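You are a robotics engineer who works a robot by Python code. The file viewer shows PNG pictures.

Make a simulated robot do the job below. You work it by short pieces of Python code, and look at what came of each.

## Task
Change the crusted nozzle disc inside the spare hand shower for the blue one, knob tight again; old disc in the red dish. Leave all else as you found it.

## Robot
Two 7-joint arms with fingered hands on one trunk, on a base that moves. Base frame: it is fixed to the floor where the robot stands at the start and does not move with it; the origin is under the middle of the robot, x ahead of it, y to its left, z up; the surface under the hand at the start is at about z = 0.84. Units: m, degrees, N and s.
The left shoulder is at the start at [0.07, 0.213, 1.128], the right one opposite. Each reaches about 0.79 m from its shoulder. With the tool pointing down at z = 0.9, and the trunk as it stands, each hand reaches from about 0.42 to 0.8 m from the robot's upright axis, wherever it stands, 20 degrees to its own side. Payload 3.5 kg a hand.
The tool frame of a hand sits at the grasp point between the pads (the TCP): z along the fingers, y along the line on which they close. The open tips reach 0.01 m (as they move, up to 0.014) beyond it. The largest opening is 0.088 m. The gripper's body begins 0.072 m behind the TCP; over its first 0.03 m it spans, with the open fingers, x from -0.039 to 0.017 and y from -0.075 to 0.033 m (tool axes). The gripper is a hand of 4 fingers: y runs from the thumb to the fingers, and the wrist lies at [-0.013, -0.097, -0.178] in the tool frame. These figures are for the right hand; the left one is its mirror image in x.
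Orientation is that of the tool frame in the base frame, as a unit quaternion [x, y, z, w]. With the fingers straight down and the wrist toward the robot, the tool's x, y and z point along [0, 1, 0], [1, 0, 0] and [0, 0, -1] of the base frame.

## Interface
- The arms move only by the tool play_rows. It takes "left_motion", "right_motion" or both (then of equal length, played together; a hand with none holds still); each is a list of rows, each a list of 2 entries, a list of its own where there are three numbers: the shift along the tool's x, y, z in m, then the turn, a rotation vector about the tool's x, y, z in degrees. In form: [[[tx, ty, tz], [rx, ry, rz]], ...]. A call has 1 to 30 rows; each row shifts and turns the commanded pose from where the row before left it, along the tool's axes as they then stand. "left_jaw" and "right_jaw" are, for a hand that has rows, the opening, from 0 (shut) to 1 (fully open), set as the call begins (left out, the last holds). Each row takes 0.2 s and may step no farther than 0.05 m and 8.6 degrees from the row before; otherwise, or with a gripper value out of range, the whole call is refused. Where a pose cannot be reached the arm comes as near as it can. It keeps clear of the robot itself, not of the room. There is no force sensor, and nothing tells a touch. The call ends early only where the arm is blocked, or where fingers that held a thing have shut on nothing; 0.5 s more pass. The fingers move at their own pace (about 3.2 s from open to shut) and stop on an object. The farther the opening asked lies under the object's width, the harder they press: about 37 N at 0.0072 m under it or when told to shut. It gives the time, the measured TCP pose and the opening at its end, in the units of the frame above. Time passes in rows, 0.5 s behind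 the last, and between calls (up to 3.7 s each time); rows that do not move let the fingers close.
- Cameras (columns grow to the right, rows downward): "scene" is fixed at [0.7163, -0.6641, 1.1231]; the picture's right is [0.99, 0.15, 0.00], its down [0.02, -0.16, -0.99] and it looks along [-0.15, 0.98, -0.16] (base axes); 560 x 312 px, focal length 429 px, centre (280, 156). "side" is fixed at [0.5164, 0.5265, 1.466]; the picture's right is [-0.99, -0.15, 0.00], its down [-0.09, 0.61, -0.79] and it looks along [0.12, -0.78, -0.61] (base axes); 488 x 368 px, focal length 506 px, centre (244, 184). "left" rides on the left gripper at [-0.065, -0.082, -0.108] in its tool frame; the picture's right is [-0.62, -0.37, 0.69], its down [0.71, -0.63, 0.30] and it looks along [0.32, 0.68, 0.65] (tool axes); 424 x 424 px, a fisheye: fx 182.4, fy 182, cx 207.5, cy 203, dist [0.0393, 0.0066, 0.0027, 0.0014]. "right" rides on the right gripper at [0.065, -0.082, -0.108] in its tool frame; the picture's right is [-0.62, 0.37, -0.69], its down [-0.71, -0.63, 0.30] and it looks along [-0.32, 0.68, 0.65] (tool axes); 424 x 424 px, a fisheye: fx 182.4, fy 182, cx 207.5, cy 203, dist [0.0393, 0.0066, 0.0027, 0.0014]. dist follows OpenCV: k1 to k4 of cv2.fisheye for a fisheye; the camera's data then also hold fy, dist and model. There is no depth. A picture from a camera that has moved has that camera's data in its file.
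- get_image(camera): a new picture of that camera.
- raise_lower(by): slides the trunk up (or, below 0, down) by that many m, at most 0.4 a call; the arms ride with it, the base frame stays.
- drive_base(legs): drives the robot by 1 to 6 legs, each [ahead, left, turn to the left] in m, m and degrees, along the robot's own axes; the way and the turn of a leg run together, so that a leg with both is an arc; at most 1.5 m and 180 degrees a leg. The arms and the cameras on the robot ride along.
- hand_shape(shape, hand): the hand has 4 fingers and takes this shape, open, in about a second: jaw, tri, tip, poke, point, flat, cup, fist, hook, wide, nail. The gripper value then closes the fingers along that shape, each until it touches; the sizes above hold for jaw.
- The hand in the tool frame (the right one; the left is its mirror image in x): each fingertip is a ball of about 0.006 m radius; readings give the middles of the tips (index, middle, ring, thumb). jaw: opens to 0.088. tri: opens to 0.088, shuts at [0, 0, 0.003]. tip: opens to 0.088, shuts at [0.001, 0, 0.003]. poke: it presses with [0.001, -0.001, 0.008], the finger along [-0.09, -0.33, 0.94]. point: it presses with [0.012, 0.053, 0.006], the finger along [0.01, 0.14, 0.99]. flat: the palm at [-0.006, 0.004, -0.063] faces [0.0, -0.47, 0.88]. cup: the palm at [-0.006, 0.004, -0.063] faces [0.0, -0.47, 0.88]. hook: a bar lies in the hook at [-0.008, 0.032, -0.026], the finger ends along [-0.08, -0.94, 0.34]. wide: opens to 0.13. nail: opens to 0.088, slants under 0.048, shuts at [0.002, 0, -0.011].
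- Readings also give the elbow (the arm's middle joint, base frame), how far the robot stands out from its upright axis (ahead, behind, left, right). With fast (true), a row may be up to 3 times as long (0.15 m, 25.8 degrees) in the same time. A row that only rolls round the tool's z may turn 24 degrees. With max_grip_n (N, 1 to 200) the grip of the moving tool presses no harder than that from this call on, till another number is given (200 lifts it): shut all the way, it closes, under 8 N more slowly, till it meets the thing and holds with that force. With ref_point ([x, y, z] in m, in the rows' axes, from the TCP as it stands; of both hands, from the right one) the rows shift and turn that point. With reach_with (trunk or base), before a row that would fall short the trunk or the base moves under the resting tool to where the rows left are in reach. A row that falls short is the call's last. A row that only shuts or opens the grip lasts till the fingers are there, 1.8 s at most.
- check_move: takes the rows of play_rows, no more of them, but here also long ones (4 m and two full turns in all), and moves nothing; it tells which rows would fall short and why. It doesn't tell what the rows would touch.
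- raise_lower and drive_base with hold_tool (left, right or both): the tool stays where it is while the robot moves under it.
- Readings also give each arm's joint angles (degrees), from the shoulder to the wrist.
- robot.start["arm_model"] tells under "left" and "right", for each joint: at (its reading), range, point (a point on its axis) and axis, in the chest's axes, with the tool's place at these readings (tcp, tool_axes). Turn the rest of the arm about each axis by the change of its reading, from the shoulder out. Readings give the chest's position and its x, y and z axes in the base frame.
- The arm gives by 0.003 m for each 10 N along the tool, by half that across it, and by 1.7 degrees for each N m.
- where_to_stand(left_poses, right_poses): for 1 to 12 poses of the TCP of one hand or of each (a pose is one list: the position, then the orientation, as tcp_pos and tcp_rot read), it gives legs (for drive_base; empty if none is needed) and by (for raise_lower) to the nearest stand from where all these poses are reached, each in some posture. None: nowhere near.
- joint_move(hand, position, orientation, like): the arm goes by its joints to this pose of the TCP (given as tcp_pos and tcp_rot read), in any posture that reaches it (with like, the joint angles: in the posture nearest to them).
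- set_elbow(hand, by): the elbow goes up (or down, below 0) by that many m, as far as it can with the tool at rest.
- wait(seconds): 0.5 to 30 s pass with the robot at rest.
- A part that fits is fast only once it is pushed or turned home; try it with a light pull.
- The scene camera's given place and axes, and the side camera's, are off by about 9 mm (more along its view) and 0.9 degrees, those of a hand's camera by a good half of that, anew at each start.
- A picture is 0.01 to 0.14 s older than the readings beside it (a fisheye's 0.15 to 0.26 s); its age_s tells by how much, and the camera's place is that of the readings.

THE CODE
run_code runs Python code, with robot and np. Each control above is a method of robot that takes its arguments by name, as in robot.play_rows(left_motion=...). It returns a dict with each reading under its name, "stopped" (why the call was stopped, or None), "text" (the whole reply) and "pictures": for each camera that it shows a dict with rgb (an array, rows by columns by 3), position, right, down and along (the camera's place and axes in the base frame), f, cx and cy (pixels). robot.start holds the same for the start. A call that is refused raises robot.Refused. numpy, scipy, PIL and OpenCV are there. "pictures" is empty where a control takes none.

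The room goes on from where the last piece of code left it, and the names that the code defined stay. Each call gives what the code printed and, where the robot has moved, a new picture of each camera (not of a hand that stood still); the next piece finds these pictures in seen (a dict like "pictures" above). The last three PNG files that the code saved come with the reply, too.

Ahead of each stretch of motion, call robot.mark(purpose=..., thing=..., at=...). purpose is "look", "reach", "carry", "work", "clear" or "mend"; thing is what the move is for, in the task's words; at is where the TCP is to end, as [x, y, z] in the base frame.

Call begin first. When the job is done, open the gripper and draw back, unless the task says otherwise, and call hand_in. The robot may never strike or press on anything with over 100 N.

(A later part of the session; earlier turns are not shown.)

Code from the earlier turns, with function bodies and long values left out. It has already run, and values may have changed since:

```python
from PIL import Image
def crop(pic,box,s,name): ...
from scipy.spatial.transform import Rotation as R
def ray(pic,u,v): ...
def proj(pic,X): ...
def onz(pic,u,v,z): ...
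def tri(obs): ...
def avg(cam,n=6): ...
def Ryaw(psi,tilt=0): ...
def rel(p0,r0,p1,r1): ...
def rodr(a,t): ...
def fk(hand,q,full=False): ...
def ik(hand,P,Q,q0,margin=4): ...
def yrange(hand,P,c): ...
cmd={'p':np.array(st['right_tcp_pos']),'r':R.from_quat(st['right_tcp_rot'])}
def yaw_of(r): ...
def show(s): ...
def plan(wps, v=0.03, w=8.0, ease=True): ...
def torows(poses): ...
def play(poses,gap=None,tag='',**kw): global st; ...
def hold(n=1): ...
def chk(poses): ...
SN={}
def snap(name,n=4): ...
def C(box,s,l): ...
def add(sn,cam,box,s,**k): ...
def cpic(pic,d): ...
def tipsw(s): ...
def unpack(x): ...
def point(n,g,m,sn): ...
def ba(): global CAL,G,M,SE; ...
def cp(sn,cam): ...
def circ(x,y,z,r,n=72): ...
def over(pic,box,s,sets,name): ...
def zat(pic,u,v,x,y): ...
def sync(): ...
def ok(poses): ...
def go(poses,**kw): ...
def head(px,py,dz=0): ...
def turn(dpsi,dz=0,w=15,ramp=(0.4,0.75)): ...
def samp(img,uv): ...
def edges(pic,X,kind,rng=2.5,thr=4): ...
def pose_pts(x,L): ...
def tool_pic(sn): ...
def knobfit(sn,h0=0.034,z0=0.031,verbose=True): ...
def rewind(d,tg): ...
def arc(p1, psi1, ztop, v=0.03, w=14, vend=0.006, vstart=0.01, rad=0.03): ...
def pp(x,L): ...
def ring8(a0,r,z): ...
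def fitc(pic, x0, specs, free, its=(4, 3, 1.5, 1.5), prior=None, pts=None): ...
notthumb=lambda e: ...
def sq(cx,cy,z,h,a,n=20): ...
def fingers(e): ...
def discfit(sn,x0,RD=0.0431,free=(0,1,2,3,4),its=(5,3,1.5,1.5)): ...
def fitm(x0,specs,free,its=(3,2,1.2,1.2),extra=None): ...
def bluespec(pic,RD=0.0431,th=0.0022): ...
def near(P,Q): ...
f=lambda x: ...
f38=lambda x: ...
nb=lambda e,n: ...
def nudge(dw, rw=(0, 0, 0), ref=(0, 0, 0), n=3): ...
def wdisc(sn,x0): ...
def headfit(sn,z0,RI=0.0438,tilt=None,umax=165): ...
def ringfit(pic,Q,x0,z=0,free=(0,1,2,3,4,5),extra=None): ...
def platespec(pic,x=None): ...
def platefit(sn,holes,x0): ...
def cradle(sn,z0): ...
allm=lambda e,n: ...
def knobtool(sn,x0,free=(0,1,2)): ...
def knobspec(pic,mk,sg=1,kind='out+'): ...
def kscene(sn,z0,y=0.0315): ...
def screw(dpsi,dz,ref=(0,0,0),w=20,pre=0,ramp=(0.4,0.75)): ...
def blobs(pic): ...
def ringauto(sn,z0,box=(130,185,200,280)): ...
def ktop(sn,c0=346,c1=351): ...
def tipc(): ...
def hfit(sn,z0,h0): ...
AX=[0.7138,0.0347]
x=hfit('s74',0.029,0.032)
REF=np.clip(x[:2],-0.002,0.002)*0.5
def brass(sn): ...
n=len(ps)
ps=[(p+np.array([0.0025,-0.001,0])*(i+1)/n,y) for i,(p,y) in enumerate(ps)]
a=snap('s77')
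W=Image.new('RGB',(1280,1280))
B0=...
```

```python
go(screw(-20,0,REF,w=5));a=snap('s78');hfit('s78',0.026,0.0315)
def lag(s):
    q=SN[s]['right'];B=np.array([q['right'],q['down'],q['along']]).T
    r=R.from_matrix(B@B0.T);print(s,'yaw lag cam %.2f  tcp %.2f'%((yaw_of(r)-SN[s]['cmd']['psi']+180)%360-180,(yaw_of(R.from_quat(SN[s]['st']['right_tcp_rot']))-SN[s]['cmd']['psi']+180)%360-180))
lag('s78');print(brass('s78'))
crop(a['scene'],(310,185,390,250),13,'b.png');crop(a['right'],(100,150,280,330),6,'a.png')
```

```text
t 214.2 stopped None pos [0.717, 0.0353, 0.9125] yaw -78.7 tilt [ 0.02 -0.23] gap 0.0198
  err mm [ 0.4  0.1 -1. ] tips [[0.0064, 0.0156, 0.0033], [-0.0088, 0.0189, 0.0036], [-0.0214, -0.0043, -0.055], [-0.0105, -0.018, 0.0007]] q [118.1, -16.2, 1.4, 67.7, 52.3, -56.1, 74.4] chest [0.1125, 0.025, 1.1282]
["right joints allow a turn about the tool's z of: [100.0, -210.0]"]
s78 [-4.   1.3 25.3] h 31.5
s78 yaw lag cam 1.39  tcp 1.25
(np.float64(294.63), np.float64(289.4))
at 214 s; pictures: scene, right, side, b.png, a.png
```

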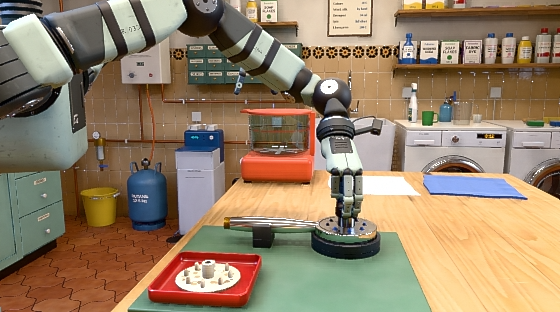

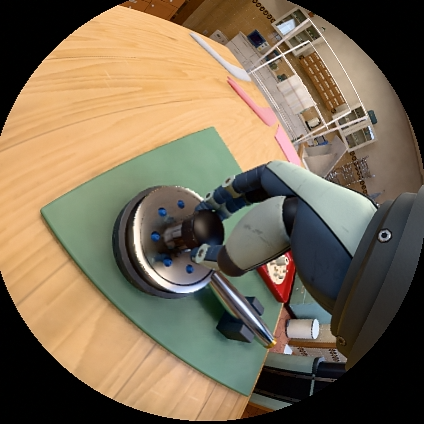

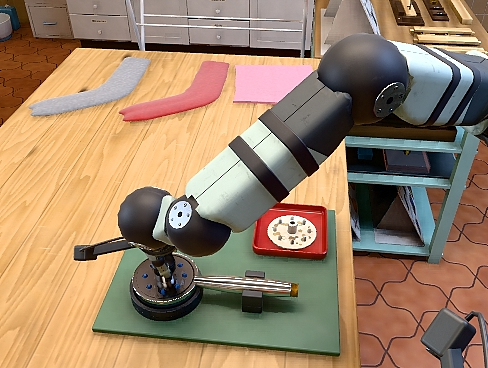

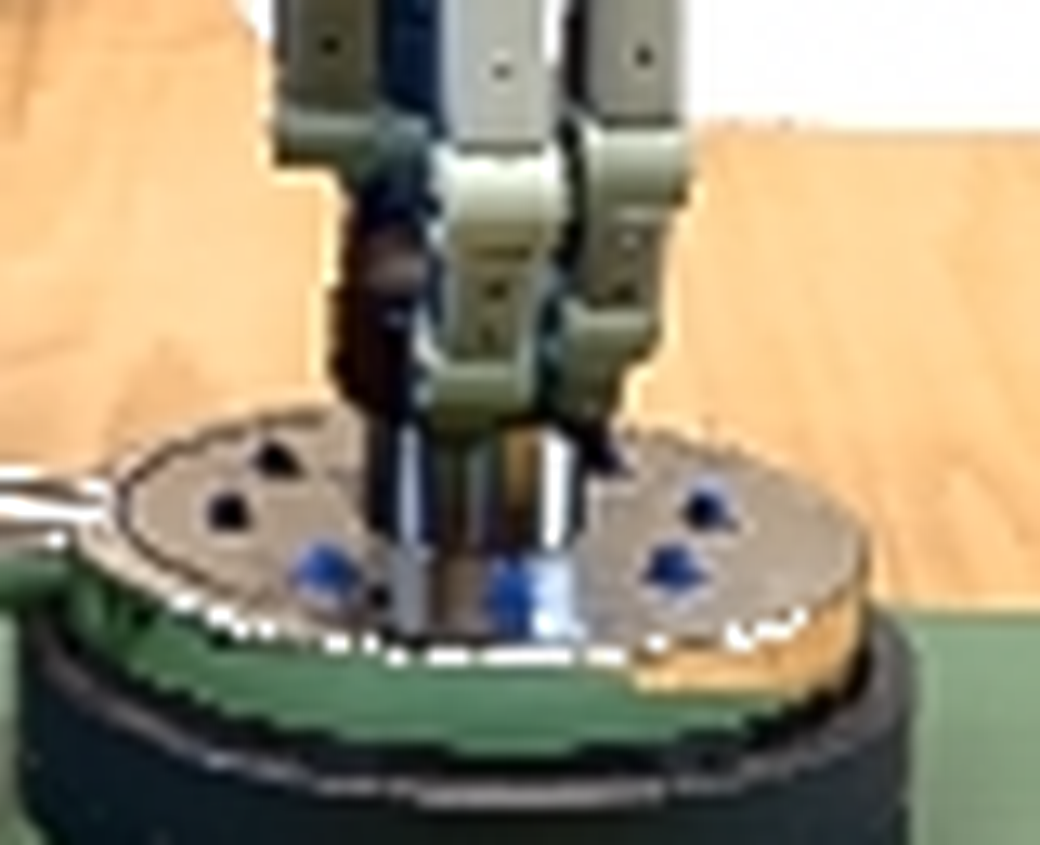

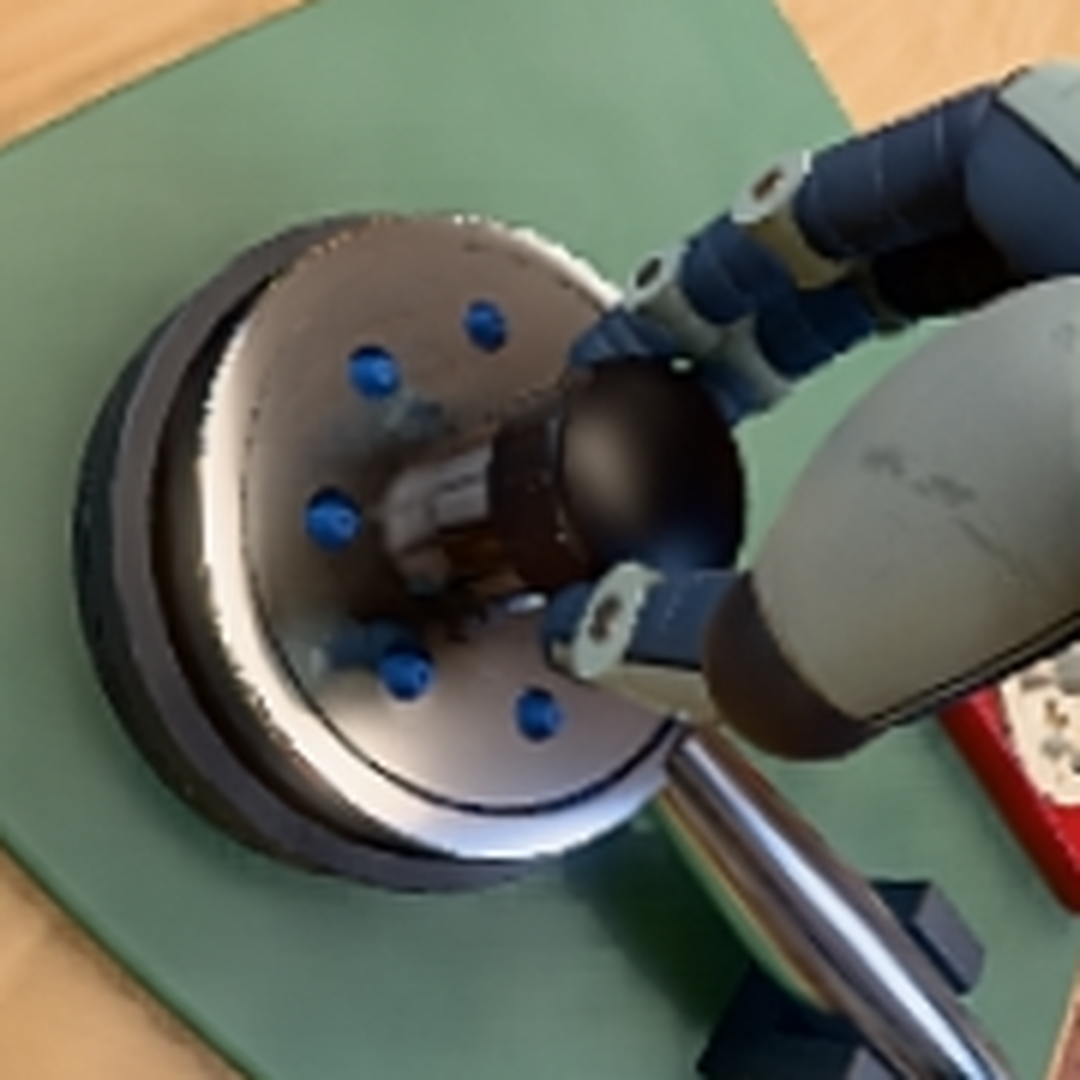

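```python
robot.mark(purpose='clear',thing='hand shower',at=[0.68,-0.04,1.06])
go(hold(1),gap=0.056);snap('s79');lag('s79');hfit('s79',0.026,0.0315);hfit('s4',0.030,0.0315);hfit('s5',0.029,0.0315)
c=cmd['p'].copy()
go(plan([(c+[0,0,0.04],cmd['psi'],0.015),([0.705,0.015,1.0],-55,0.03),([0.68,-0.06,1.06],-10,0.03)]),gap=0.088);a=snap('s80')
print(ktop('s1',344,349),ktop('s80',344,349),brass('s1'),brass('s80'))
W=Image.new('RGB',(1200,1056))
for i,s in enumerate(['s1','s80']):W.paste(Image.fromarray(SN[s]['scene']['rgb']).crop((125,180,425,312)).resize((1200,528),Image.LANCZOS),(0,528*i))
W.save('a.png')
W=Image.new('RGB',(1280,1280))
for i,s in enumerate(['s1','s80']):
    W.paste(Image.fromarray(SN[s]['scene']['rgb']).crop((306,190,386,270)).resize((640,640),Image.LANCZOS),(640*i,0))
    W.paste(Image.fromarray(SN[s]['side']['rgb']).crop((125,245,205,325)).resize((640,640),Image.LANCZOS),(640*i,640))
W.save('b.png')
```

```text
t 216.0 stopped None pos [0.7157, 0.0366, 0.9121] yaw -80.1 tilt [-0.12  0.1 ] gap 0.0564
  err mm [-0.9  1.4 -1.4] tips [[0.0076, 0.0347, 0.0026], [-0.0077, 0.0342, 0.0029], [-0.0215, -0.0059, -0.0473], [-0.0001, -0.0348, 0.0009]] q [117.6, -16.3, 1.1, 66.7, 52.7, -57.4, 74.8] chest [0.1123, 0.0261, 1.1282]
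["right joints allow a turn about the tool's z of: [100.0, -210.0]"]
s79 yaw lag cam -0.12  tcp -0.13
s79 [-0.7 -0.3 25.3] h 26.3
s4 [-0.2  0.3 30.9] h 31.8
s5 [ 0.1  0.9 29.2] h 31.8
t 219.0 stopped None pos [0.6802, -0.0617, 1.0587] yaw -9.7 tilt [-0.15  0.18] gap 0.0874
  err mm [ 0.2 -1.7 -1.3] tips [[0.0065, 0.048, 0.0036], [-0.0071, 0.0502, 0.003], [-0.0215, -0.0059, -0.0473], [-0.0006, -0.0507, 0.0011]] q [167.6, 4.4, -3.2, 118.8, 21.0, -13.8, 17.7] chest [0.1112, 0.0248, 1.127]
["right joints allow a turn about the tool's z of: [220.0, -140.0]"]
202.48 202.56 (np.float64(294.5), np.float64(288.08)) (np.float64(295.49), np.float64(289.38))
at 219 s; pictures: scene, right, side, a.png, b.png
```

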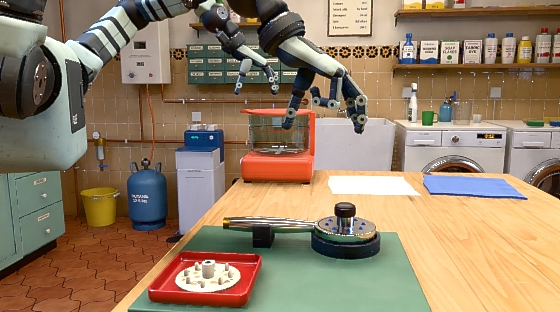

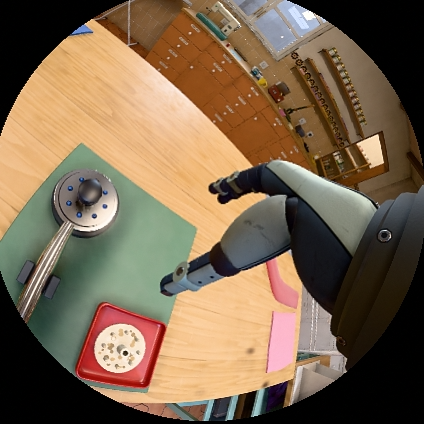

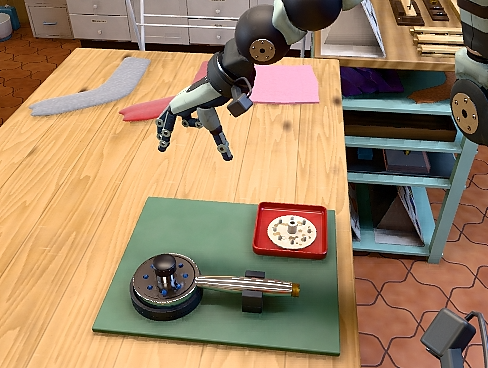

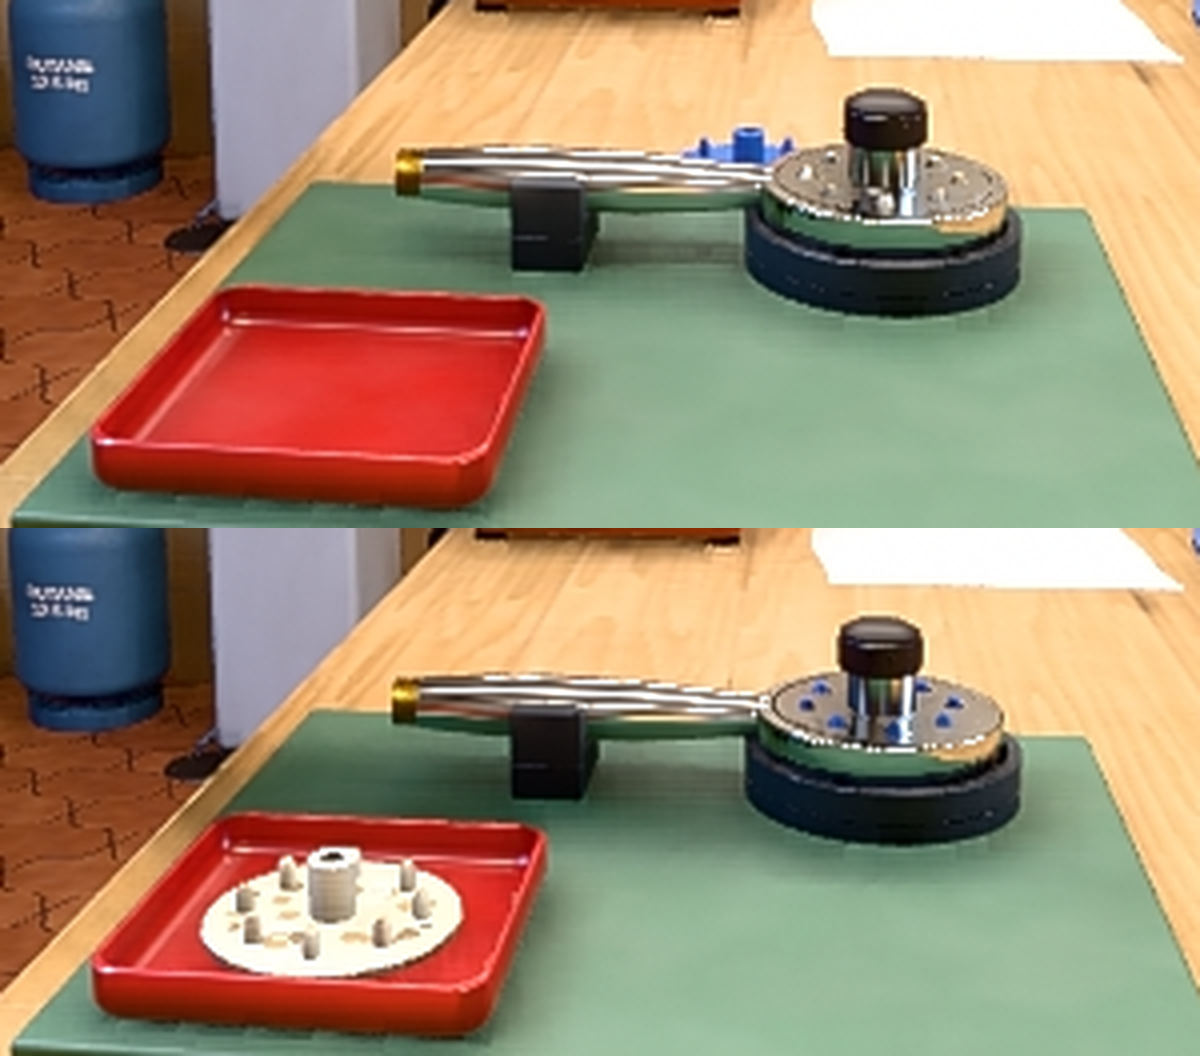

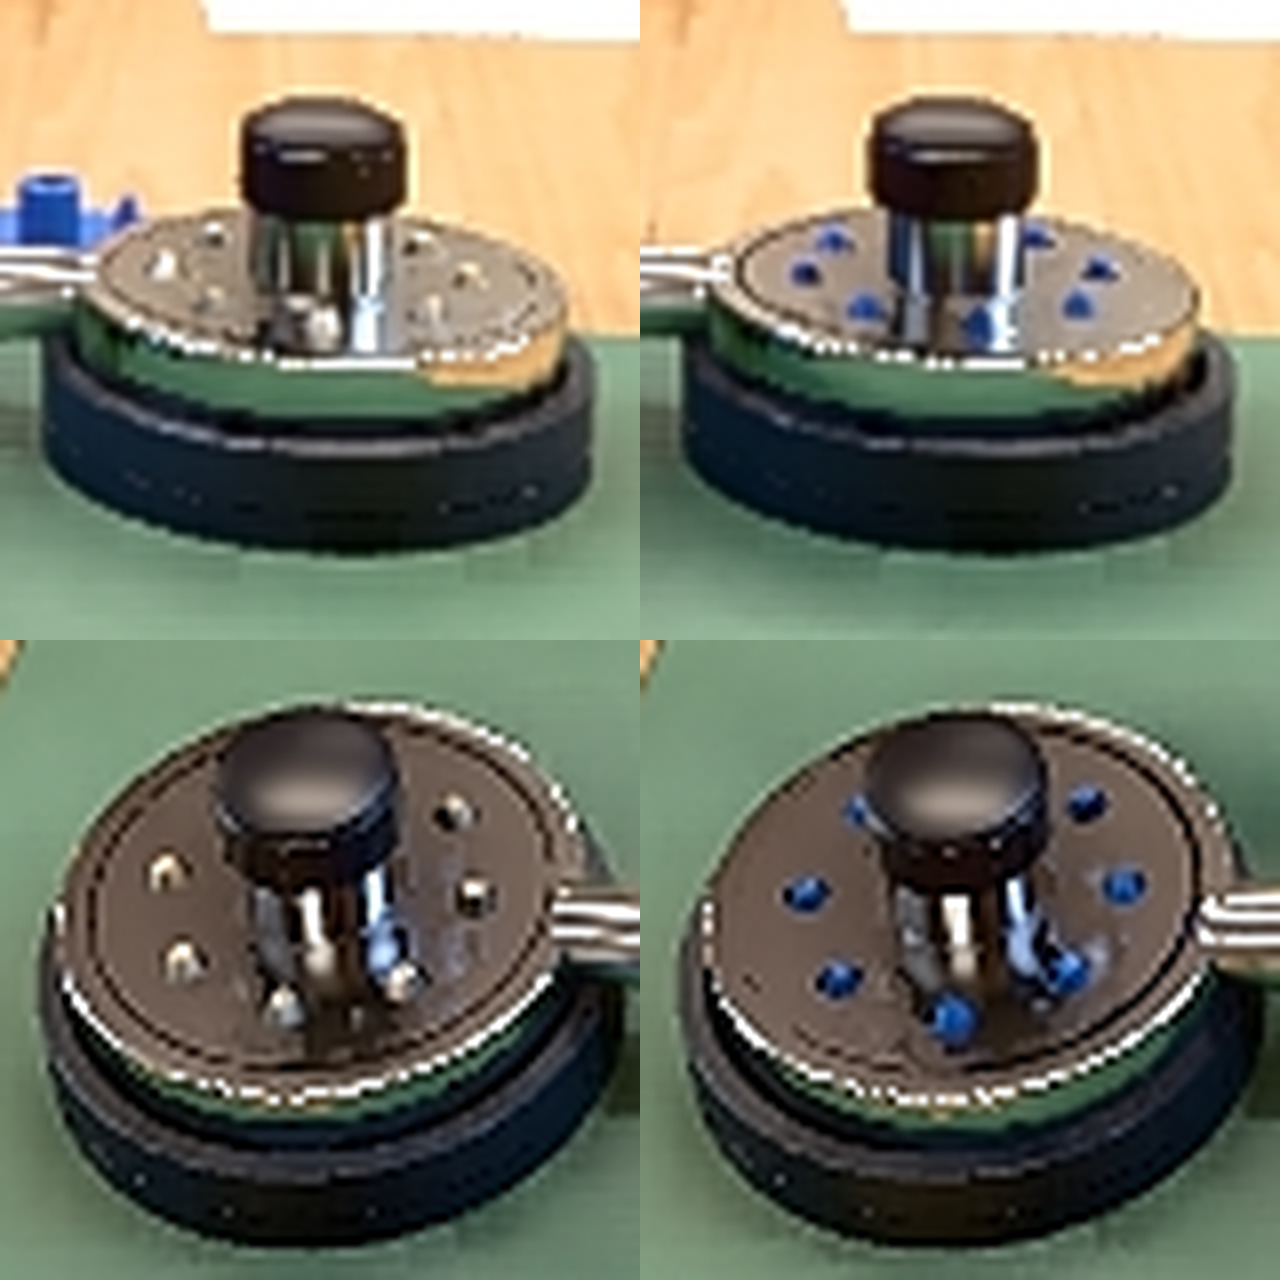

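Request:
hand_in()

```text
Handed in.
```

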